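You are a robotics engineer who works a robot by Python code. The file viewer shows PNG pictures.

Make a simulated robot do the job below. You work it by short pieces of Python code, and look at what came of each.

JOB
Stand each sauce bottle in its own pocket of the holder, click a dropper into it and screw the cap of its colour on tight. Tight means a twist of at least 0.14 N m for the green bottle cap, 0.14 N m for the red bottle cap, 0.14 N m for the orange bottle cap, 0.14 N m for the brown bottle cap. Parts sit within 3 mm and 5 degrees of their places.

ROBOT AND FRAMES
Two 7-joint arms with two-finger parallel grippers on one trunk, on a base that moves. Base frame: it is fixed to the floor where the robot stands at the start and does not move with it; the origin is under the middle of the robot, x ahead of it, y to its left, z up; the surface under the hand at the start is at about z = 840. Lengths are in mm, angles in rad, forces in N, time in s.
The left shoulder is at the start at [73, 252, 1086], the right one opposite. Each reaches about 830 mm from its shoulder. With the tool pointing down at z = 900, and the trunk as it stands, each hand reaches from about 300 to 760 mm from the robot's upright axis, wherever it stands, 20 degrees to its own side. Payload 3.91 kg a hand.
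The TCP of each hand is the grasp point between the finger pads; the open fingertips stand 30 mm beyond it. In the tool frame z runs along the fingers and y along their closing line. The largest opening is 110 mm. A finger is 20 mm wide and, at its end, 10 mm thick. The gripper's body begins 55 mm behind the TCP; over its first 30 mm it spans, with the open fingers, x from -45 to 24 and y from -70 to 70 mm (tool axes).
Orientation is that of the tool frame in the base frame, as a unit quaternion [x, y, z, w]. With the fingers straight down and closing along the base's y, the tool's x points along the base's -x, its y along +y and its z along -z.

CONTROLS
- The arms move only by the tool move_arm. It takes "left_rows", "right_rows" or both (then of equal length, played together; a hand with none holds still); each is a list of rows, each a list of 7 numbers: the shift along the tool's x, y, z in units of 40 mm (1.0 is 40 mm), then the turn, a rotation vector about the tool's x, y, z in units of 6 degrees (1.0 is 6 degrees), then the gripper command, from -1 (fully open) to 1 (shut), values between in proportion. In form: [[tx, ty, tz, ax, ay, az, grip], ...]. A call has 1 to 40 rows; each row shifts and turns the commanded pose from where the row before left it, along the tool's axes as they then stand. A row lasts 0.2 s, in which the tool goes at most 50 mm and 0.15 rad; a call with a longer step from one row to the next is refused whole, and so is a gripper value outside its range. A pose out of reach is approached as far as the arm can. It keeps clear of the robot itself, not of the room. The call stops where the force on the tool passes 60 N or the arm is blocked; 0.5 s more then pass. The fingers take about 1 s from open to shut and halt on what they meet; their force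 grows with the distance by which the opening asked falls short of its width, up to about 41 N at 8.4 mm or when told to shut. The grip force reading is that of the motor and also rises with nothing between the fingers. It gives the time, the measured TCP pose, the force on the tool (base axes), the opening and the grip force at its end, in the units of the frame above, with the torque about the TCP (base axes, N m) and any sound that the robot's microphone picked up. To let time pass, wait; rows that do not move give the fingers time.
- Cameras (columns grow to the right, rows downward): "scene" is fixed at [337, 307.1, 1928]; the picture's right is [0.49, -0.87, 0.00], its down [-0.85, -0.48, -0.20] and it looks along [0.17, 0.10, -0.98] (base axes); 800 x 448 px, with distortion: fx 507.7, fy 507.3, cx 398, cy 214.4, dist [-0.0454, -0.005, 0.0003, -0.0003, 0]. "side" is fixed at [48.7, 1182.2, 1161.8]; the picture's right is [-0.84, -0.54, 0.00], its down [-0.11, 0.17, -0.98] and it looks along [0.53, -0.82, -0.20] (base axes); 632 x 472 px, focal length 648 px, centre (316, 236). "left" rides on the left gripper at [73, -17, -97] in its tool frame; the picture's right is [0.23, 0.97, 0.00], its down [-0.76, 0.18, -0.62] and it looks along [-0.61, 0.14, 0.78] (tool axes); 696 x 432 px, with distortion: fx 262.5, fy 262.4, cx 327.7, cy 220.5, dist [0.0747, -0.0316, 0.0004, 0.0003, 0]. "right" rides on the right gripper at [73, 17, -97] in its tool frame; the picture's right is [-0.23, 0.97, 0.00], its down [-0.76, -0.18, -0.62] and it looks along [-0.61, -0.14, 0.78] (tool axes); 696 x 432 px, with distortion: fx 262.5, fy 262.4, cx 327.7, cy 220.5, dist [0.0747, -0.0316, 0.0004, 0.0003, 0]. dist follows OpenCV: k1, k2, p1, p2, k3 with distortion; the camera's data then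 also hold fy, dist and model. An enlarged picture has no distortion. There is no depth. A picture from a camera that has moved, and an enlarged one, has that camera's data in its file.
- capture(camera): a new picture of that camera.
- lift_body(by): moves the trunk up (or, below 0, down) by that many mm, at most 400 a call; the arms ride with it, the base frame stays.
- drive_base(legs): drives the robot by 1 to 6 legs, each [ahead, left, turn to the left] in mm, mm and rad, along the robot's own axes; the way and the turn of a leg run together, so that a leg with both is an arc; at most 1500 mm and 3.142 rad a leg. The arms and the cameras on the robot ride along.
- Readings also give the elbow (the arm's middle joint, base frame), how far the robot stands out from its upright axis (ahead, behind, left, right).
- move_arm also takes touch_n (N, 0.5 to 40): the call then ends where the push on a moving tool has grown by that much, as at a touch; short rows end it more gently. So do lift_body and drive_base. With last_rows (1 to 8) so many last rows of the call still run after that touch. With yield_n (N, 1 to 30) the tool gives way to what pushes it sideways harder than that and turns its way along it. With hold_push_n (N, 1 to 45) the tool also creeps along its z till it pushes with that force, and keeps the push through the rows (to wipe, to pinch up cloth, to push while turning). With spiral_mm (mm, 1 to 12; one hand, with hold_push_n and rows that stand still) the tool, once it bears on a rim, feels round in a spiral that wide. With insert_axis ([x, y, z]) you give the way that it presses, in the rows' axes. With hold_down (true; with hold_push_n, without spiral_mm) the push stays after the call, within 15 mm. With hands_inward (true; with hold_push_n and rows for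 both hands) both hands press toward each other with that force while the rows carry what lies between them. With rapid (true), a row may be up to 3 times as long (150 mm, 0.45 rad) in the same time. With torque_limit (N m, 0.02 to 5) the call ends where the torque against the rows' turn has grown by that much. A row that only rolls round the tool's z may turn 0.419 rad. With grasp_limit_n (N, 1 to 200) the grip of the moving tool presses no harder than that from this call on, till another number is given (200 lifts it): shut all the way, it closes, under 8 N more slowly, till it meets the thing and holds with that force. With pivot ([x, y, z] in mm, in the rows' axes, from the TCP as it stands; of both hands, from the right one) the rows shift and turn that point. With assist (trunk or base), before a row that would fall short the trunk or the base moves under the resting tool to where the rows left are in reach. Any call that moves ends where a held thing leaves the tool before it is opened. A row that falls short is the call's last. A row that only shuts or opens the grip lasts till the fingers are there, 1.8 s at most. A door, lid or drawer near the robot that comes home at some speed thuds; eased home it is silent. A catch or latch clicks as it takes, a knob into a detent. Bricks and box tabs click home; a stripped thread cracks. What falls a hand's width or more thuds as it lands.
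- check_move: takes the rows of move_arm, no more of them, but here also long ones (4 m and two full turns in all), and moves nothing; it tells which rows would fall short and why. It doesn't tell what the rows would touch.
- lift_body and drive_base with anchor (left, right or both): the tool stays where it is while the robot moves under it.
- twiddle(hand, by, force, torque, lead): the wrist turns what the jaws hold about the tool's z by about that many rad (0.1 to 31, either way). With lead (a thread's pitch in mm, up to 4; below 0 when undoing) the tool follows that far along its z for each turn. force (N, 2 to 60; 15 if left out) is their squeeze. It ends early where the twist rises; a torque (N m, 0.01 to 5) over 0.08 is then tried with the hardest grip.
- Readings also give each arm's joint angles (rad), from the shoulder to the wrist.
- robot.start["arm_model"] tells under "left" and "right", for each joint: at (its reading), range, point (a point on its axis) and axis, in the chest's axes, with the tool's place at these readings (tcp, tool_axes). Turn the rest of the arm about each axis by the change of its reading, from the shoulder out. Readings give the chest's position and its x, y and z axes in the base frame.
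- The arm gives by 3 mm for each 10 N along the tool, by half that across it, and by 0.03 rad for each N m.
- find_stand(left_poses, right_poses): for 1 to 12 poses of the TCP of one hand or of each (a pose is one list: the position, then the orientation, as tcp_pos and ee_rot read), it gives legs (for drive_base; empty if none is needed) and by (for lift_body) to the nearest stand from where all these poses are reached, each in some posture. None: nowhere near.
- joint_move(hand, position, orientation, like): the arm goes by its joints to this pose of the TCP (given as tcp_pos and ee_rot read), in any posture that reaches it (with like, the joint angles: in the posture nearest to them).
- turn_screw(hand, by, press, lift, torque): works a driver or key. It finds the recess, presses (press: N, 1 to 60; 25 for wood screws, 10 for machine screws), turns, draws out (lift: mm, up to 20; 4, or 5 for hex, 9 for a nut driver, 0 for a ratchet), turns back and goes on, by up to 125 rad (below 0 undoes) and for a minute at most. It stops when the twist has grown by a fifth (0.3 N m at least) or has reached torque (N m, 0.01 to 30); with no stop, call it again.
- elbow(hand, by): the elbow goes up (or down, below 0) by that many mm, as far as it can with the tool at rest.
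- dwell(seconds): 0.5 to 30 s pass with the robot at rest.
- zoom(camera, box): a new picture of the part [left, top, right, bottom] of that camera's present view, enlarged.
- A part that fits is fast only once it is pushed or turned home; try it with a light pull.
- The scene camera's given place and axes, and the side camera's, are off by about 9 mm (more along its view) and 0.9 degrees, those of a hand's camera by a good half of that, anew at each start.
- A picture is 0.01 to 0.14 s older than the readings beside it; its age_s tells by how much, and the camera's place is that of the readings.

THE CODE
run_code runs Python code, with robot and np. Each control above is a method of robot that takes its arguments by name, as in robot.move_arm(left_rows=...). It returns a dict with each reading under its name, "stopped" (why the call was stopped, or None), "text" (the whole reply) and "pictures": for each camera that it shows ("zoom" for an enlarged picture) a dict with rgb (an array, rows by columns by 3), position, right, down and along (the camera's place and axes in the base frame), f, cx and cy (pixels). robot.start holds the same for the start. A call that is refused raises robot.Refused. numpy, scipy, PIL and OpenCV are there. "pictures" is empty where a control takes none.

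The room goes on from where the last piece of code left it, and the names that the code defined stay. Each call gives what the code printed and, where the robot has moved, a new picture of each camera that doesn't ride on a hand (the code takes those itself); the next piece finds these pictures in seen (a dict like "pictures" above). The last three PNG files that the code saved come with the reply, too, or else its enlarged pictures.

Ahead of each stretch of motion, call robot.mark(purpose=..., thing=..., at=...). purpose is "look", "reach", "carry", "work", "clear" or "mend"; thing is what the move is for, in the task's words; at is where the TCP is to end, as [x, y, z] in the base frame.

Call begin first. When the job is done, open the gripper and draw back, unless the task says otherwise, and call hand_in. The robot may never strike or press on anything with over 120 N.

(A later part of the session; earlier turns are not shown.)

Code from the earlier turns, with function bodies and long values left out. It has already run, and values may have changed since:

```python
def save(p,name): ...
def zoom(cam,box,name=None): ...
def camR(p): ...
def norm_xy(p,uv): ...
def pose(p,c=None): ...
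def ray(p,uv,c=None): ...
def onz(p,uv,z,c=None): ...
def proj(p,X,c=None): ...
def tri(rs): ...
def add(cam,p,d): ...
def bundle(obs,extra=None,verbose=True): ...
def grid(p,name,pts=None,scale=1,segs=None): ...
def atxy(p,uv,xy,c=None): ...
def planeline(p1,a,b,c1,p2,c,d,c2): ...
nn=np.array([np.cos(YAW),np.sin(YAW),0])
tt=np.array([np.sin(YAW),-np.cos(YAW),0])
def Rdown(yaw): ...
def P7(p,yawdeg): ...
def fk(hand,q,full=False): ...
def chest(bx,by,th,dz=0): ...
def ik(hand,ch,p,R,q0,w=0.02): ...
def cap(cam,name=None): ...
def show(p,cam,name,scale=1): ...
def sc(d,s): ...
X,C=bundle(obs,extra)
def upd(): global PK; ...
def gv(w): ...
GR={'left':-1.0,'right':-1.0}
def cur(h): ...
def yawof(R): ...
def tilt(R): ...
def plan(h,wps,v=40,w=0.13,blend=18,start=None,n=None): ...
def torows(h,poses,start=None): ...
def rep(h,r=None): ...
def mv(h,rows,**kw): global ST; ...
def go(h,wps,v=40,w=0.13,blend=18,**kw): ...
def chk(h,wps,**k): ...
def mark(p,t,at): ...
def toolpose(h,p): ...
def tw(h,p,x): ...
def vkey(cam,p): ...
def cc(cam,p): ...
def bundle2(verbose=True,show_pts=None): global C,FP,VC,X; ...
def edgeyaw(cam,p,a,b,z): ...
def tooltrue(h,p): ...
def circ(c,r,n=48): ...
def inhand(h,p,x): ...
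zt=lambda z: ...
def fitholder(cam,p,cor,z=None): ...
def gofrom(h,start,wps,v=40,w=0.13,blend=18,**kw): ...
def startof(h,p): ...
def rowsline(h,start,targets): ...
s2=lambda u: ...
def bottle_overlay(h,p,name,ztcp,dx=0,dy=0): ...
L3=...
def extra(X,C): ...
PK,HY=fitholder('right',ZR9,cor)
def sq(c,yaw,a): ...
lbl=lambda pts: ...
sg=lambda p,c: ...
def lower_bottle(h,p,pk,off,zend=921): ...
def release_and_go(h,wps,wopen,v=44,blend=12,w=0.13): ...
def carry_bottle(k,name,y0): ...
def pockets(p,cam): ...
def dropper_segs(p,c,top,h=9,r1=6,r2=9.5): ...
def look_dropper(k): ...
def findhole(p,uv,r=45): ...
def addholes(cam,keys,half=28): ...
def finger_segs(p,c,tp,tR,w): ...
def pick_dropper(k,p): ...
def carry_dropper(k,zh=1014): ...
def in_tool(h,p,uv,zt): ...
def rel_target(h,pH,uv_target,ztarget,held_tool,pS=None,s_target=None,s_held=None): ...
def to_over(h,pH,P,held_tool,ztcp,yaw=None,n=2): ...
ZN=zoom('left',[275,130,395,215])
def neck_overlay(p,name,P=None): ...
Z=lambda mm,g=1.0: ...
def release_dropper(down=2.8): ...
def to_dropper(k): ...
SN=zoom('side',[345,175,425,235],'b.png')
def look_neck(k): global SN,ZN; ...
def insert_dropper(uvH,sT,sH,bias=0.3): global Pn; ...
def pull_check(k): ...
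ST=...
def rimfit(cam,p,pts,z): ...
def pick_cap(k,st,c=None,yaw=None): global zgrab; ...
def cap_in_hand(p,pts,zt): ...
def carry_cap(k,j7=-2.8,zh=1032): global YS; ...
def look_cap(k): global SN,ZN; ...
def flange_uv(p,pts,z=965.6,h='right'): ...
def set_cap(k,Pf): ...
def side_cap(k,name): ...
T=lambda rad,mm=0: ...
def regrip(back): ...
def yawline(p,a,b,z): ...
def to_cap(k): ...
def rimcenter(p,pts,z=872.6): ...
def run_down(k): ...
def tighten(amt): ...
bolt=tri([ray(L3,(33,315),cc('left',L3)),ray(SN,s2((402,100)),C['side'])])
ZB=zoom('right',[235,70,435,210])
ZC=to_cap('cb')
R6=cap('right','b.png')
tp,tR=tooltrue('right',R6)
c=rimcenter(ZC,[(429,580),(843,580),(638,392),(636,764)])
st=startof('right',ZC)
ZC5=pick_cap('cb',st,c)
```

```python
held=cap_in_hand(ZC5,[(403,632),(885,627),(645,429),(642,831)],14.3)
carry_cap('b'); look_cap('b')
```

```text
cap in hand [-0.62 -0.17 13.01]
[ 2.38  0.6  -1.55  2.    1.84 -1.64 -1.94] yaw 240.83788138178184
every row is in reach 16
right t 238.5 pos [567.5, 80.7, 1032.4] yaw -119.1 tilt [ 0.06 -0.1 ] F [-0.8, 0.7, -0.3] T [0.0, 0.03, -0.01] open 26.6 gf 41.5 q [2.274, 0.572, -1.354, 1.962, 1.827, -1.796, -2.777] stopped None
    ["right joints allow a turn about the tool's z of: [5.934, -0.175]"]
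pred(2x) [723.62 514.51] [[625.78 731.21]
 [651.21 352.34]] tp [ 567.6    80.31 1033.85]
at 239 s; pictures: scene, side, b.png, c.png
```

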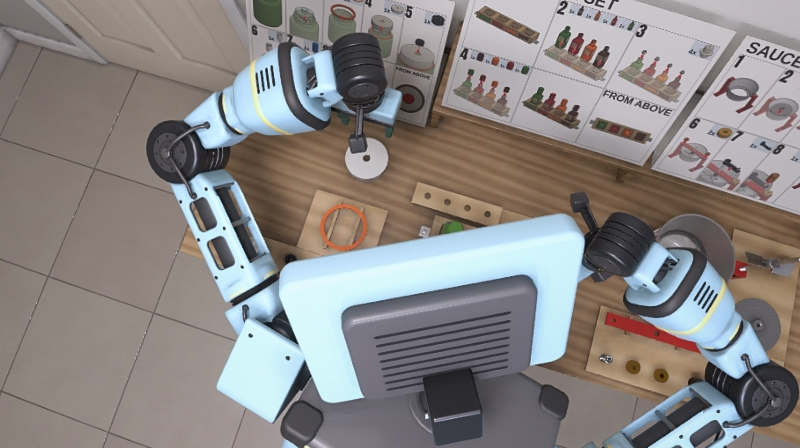

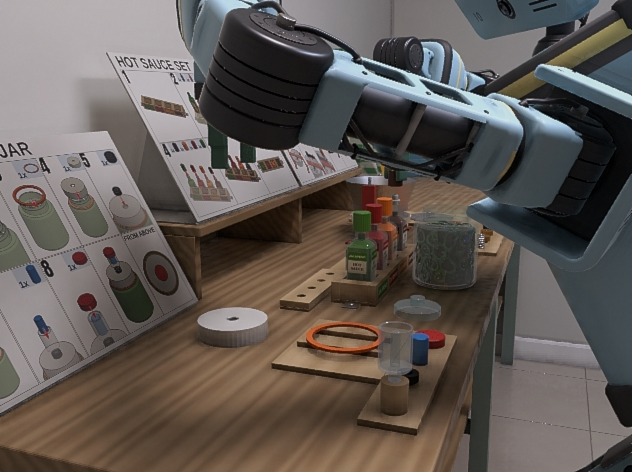

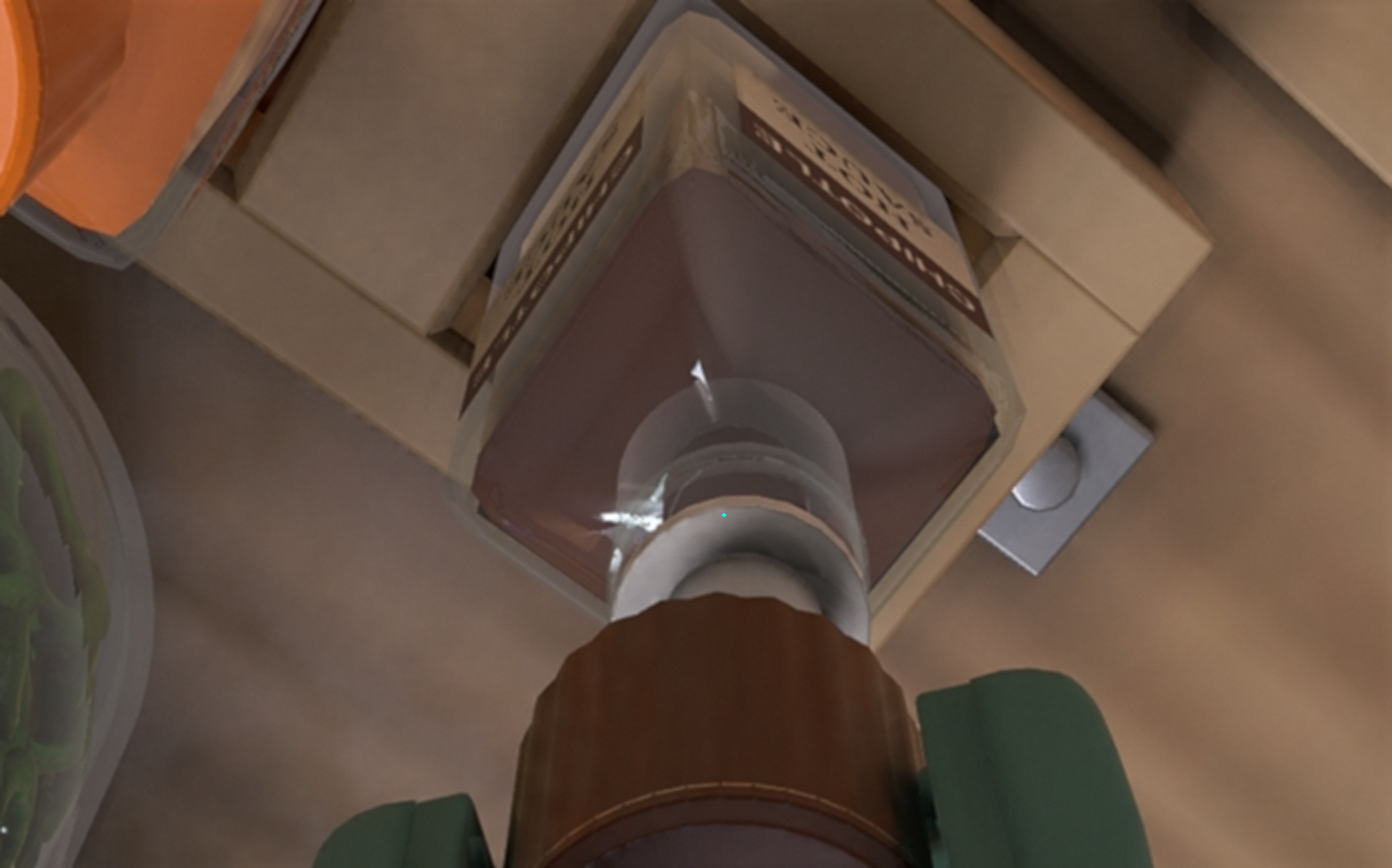

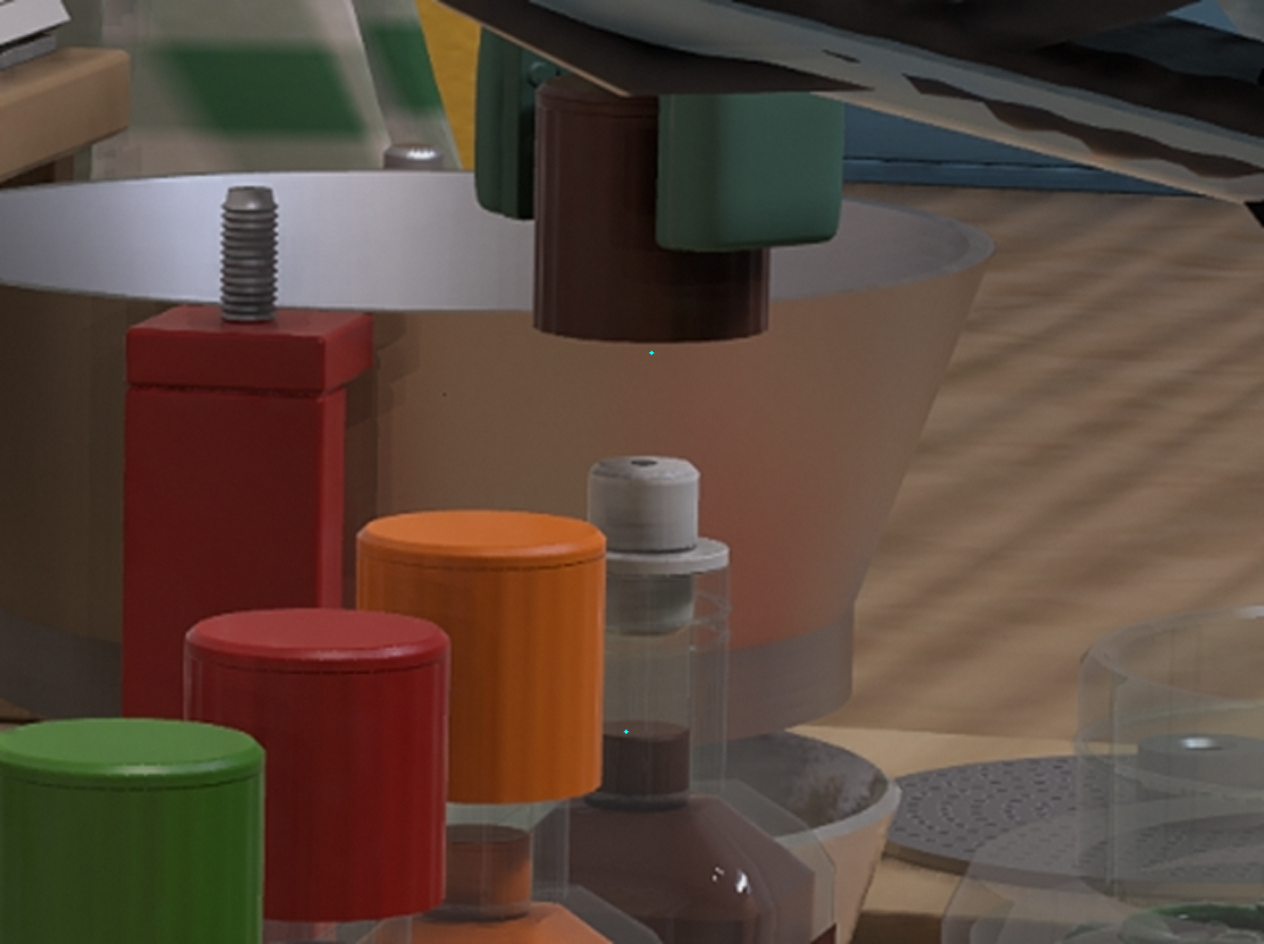

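```python
uvf=flange_uv(ZN,[(613,620),(628,571),(675,524),(742,507),(810,528),(855,580),(868,635)])
Pf=rel_target('right',ZN,uvf,965.0,held+[0,0,29.6],SN,s2((643,547)),s2((651,326)))
r=set_cap('b',Pf); s0=side_cap('b','a.png')
if r['stopped'] and 995.5<ST['right_tcp_pos'][2]<1000.8:
    tot,r=run_down('b'); s1=side_cap('b','b.png')
```

```text
flange [568.89  78.92] [-0.08  0.    0.08  0.05 -0.07 -0.13  0.12]
hand only [568.73  78.72 965.  ] both [568.32  78.24 963.59] res [-0.11  0.05 -1.76 -0.09 -1.15] held [567.16  79.86 989.95] offset [ 1.16 -1.62]
right t 241.2 pos [568.1, 79.4, 999.3] yaw -119.1 tilt [0. 0.] F [1.1, -0.5, 0.4] T [-0.02, -0.01, 0.02] open 26.6 gf 40.7 q [2.208, 0.588, -1.382, 1.997, 1.754, -1.756, -2.773] stopped stopped in row 11 (right hand): the force on the tool changed by as much as was asked; the commanded pose now lies on the row's line, as far along as the tool got
    ["right joints allow a turn about the tool's z of: [5.934, -0.175]", "stopped in row 11 (right hand): the force on the tool changed by as much as was asked; the commanded pose now lies on the row's line, as far along as the tool got"]
right t 245.9 pos [569.3, 79.1, 994.0] yaw -77.3 tilt [0.14 0.18] F [2.2, -0.3, 3.7] T [0.06, -0.11, 0.0] open 26.7 gf 14.0 q [2.358, 0.602, -1.564, 2.004, 1.822, -1.616, 2.752] stopped None
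    ["right joints allow a turn about the tool's z of: [0.524, -5.76]"]
turned 5.525
right t 250.4 pos [568.2, 77.1, 994.4] yaw -118.9 tilt [-0.14 -0.22] F [0.4, -0.9, 0.9] T [-0.01, 0.06, -0.01] open 27.2 gf 11.4 q [2.18, 0.585, -1.361, 2.002, 1.738, -1.773, -2.773] stopped None
    ["right joints allow a turn about the tool's z of: [5.934, -0.175]"]
right t 255.1 pos [567.5, 79.0, 991.1] yaw -77.2 tilt [-0.02  0.16] F [2.6, 0.6, 2.0] T [0.09, -0.2, 0.05] open 27.2 gf 11.7 q [2.304, 0.604, -1.515, 2.007, 1.794, -1.649, 2.761] stopped None
    ["right joints allow a turn about the tool's z of: [0.175, -5.76]"]
turned 11.059000000000001
right t 259.2 pos [567.6, 79.2, 990.3] yaw -173.3 tilt [-0.23 -0.01] F [0.6, -0.4, -0.4] T [-0.02, -0.03, 0.01] open 27.4 gf 11.5 q [2.183, 0.59, -1.386, 2.007, 1.737, -1.752, -1.824] stopped None
    ["right joints allow a turn about the tool's z of: [4.887, -1.047]"]
right t 261.5 pos [569.0, 80.2, 989.6] yaw 119.5 tilt [0.07 0.35] F [1.1, -0.1, 0.5] T [0.05, -0.01, -0.05] open 27.5 gf 11.9 q [2.197, 0.593, -1.401, 2.012, 1.737, -1.731, -0.653] stopped stopped in row 9 (right hand): the torque grew by the amount asked; the commanded pose is now the measured one
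    ["right joints allow a turn about the tool's z of: [3.665, -2.269]", 'stopped in row 9 (right hand): the torque grew by the amount asked; the commanded pose is now the measured one']
turned 12.23
at 261 s; pictures: scene, side, a.png, b.png
```

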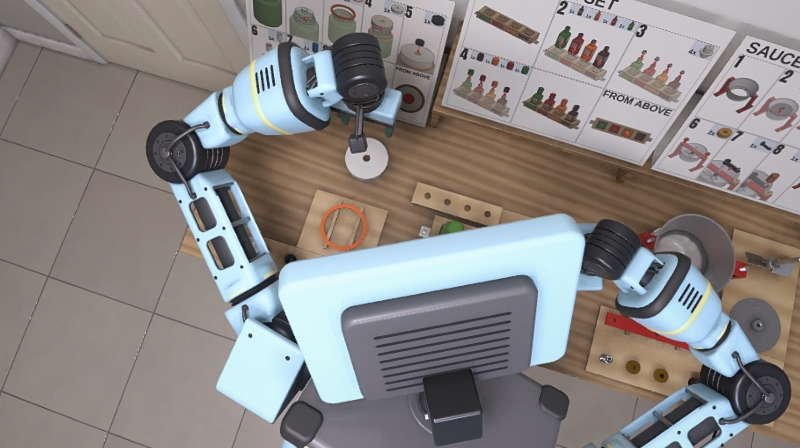

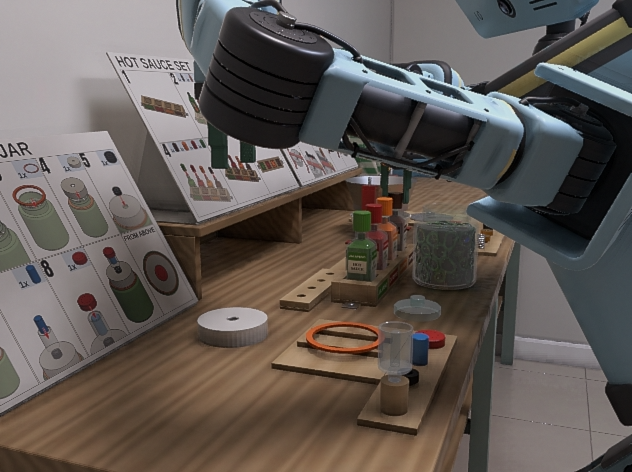

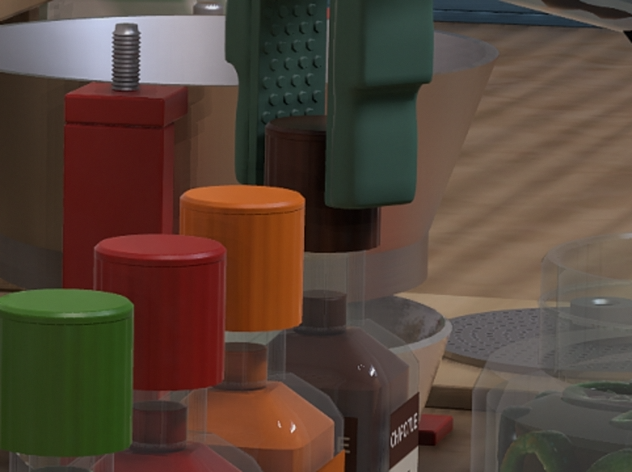

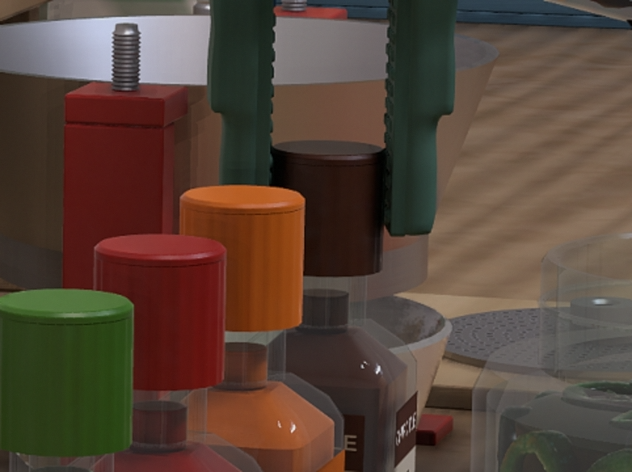

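```python
r=tighten(0.34)
ZB=zoom('right',[235,70,435,210]); grid(ZB,'a.png',scale=2); s1=side_cap('b','b.png')
```

```text
right t 265.1 pos [568.9, 80.1, 989.6] yaw 100.7 tilt [0.35 0.6 ] F [2.1, 0.6, 1.2] T [0.04, -0.05, 0.25] open 27.0 gf 39.6 q [2.203, 0.599, -1.407, 2.018, 1.737, -1.723, -0.325] stopped None
    ["right joints allow a turn about the tool's z of: [3.316, -2.618]"]
at 265 s; pictures: scene, side, a.png, b.png
```

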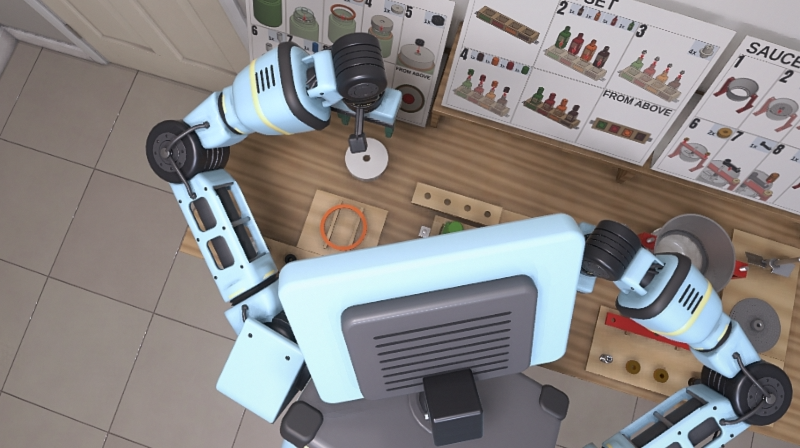

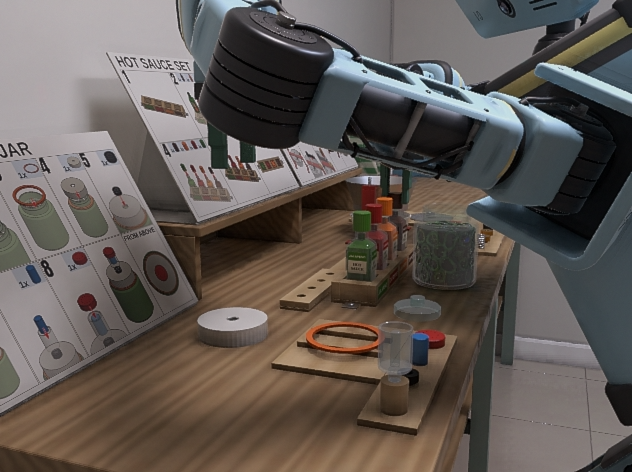

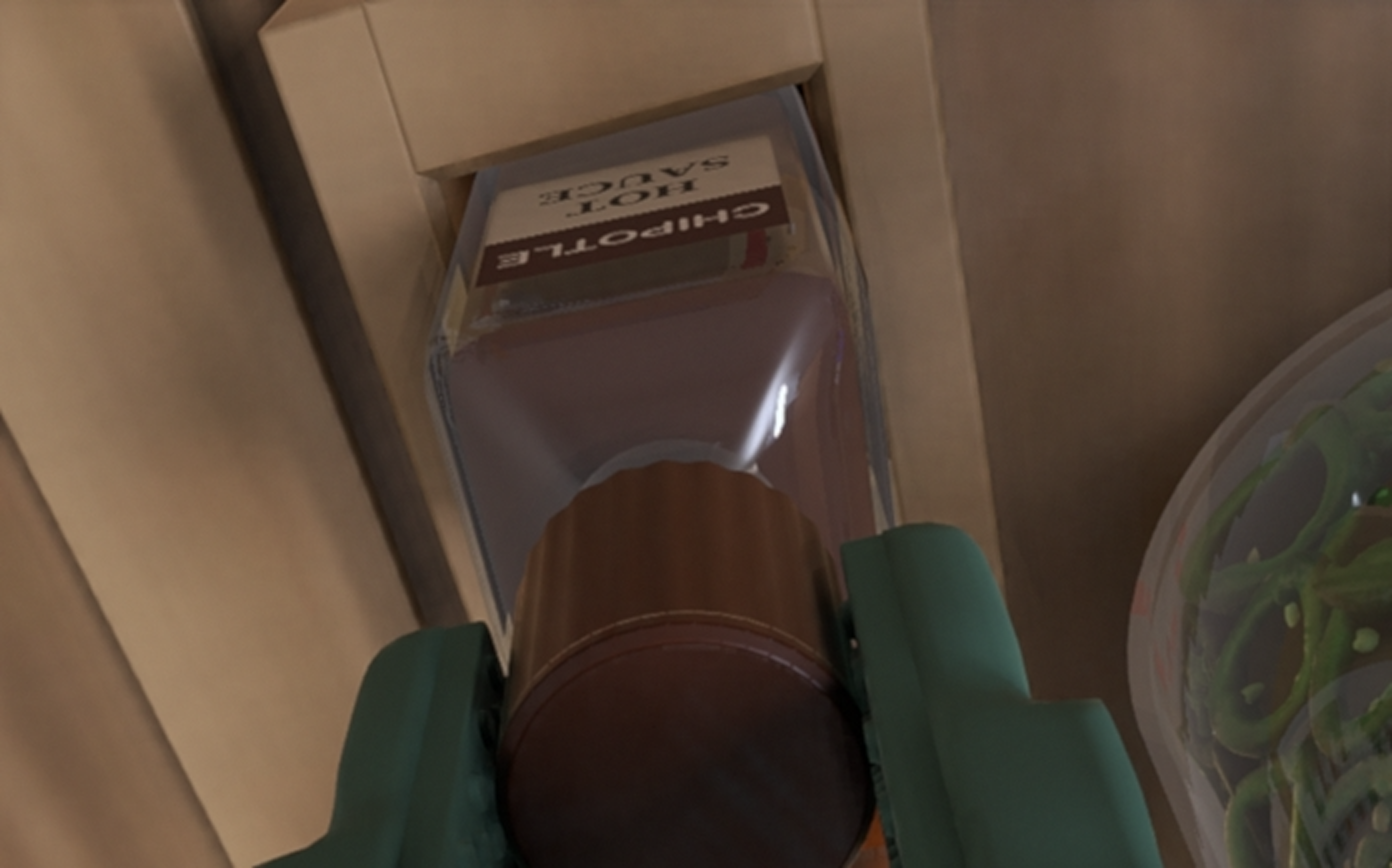

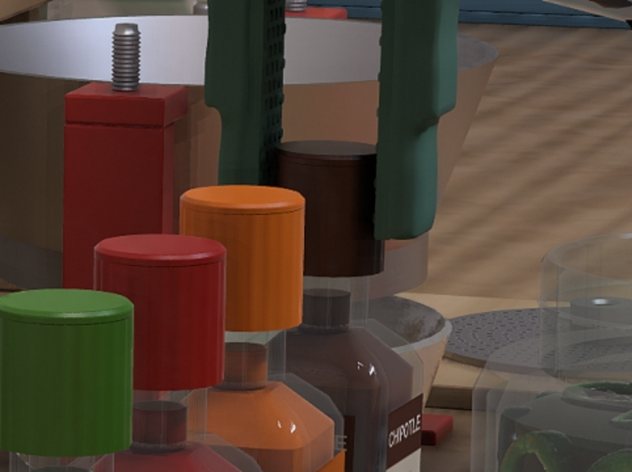

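```python
print('label',yawline(ZB,(484,245),(781,184),905.6),'holder',yawline(ZB,(418,174),(823,63),873.6))
mv('right',[T(-0.035),T(-0.03)])
p0,R_=cur('right'); y0=yawof(R_)
mark('clear','brown bottle cap',[555,20,1120]); GR['right']=gv(40)
rows=[T(0)]+torows('right',plan('right',[([p0[0],p0[1],1040],y0,gv(50)),([555,20,1120],y0,-1.0)],v=38,blend=12))
mv('right',rows)
RF=cap('right','a.png'); SF=zoom('side',[310,185,450,310]); grid(SF,'b.png',scale=2); ZF=zoom('right',[260,150,440,280]); grid(ZF,'c.png',scale=2)
```

```text
label 8.524180606886603 holder 11.567156864505904
right t 265.9 pos [569.1, 80.5, 989.5] yaw 103.8 tilt [0.1 0.5] F [0.5, 0.9, 3.0] T [-0.04, 0.01, 0.01] open 27.0 gf 40.3 q [2.196, 0.597, -1.417, 2.012, 1.735, -1.714, -0.384] stopped None
    ["right joints allow a turn about the tool's z of: [3.665, -2.618]"]
right t 268.4 pos [552.4, 20.7, 1119.9] yaw 103.8 tilt [ 0.06 -0.48] F [0.3, 0.2, 0.2] T [-0.02, 0.0, -0.04] open 110.0 gf 0.0 q [2.517, 0.716, -1.391, 1.922, 2.039, -1.874, -0.511] stopped None
    ["right joints allow a turn about the tool's z of: [3.665, -2.443]"]
at 268 s; pictures: scene, side, a.png, b.png, c.png
```

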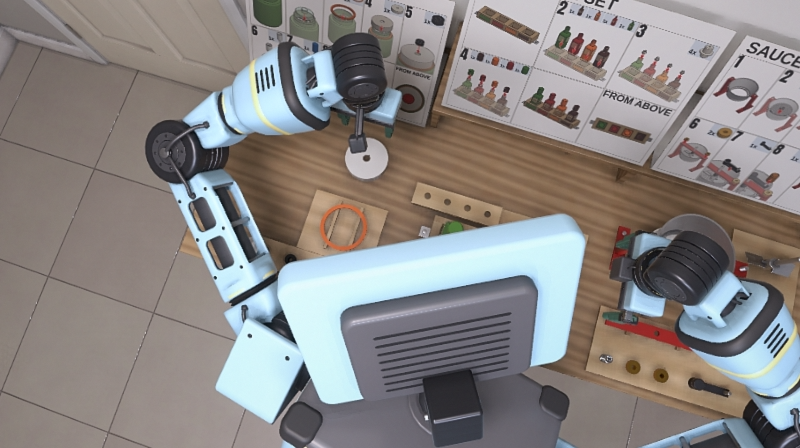

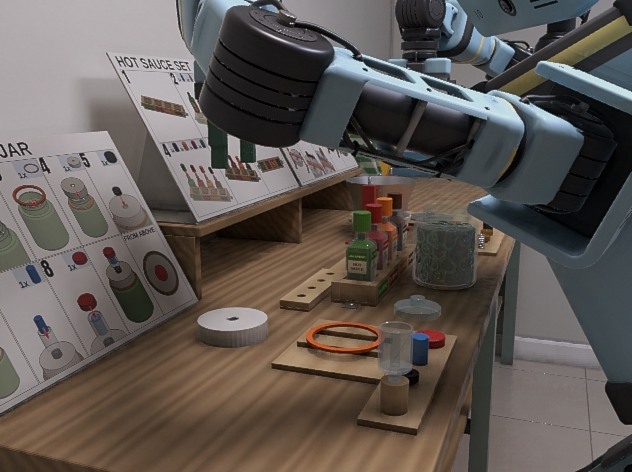

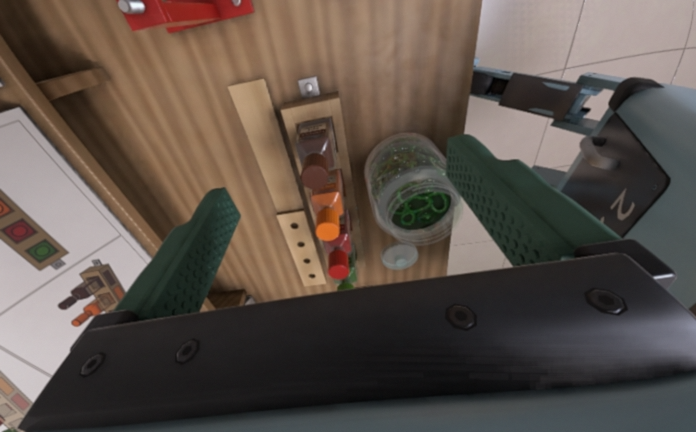

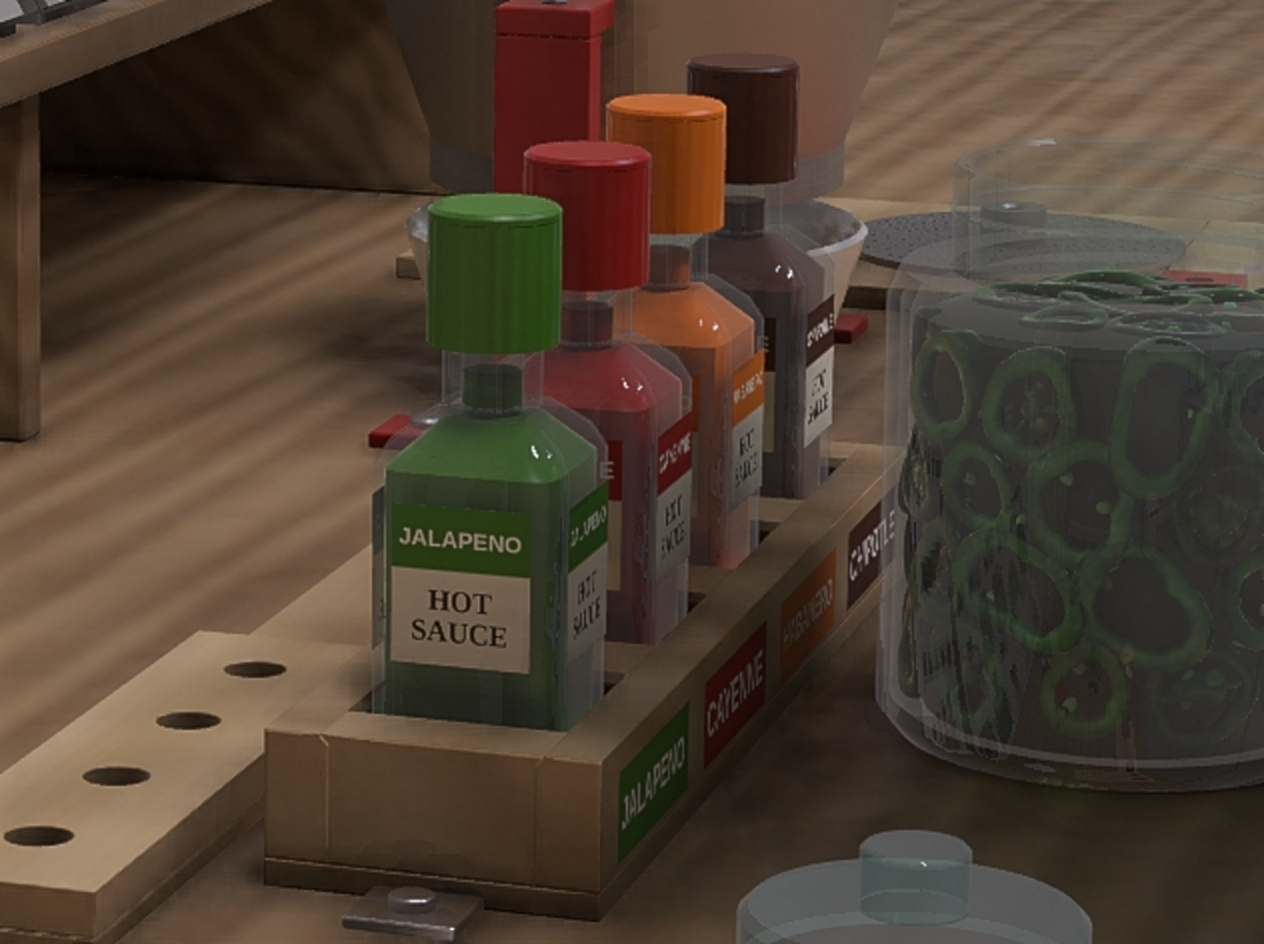

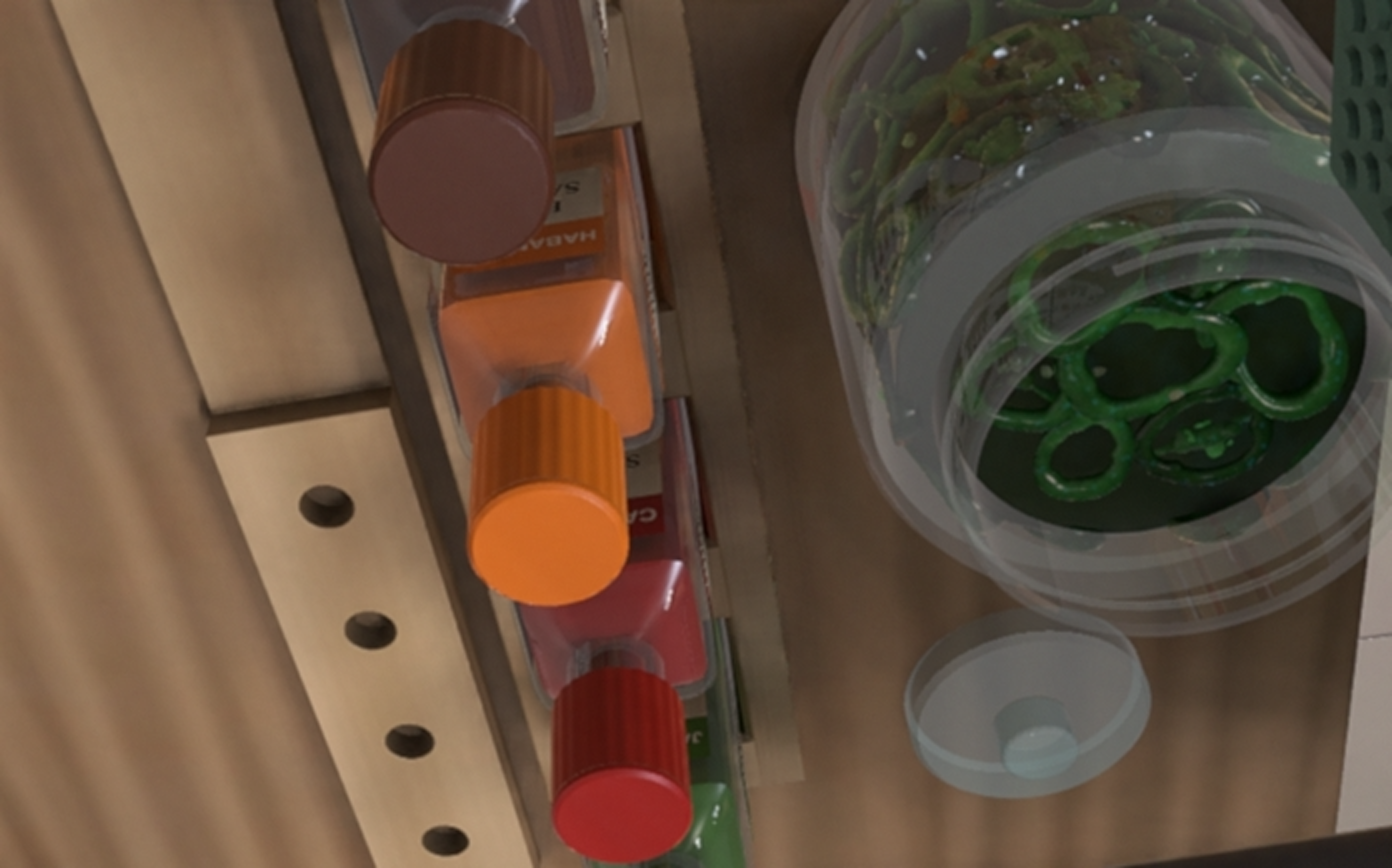

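```python
for k,a,b in(('b',(744,65),(462,184)),('o',(667,107),(549,544)),('r',(588,154),(622,816))):
    P=tri([ray(SF,s2(a),C['side']),ray(ZF,s2(b),cc('right',ZF))]); print(k,P,(P-PK[k])[:2])
for k,a in(('g',(496,209)),('r',(588,154)),('o',(667,107)),('b',(744,65))):
    P=atxy(SF,s2(a),PK[k][:2],C['side']); print(k,P,(P-PK[k])[:2])
ZG=zoom('right',[265,70,375,190]); grid(ZG,'a.png',scale=2,segs=[proj(ZG,sq(PK['b'],HY,23.7),cc('right',ZG))])
_=zoom('side',[355,190,425,260],'b.png')
```

```text
b [568.73  80.42 978.1 ] [-0.34  0.04]
o [555.22 150.6  978.23] [ 0.73 -0.28]
r [540.08 220.82 978.56] [ 0.16 -0.55]
g [524.39 291.37 978.16] [-0.95 -0.51]
r [539.04 220.93 978.31] [-0.87 -0.45]
o [554.21 150.74 978.04] [-0.28 -0.14]
b [567.93  79.85 977.82] [-1.14 -0.54]
at 268 s; pictures: a.png, b.png
```

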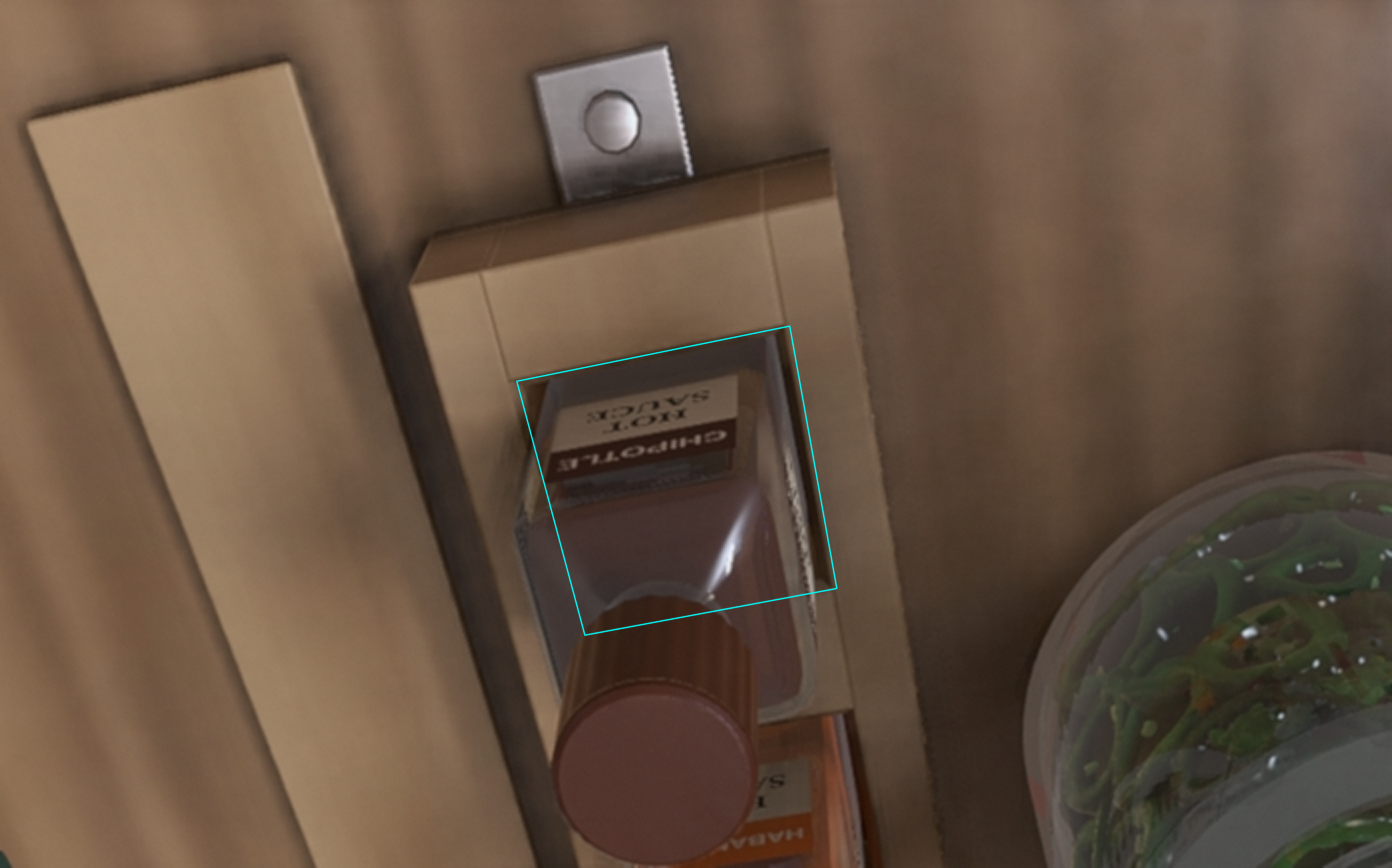

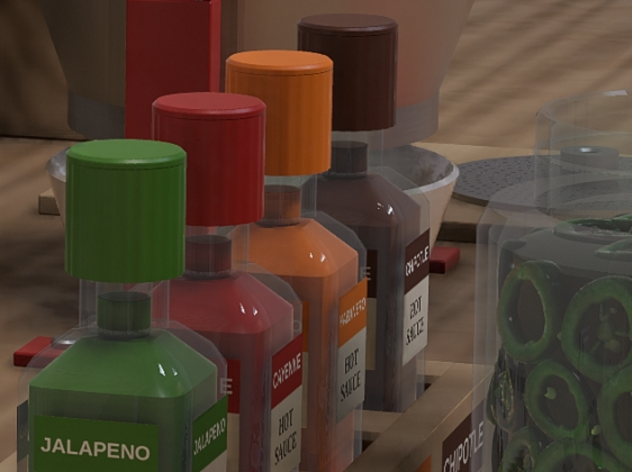

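Request:
hand_in()

```text
Handed in.
```

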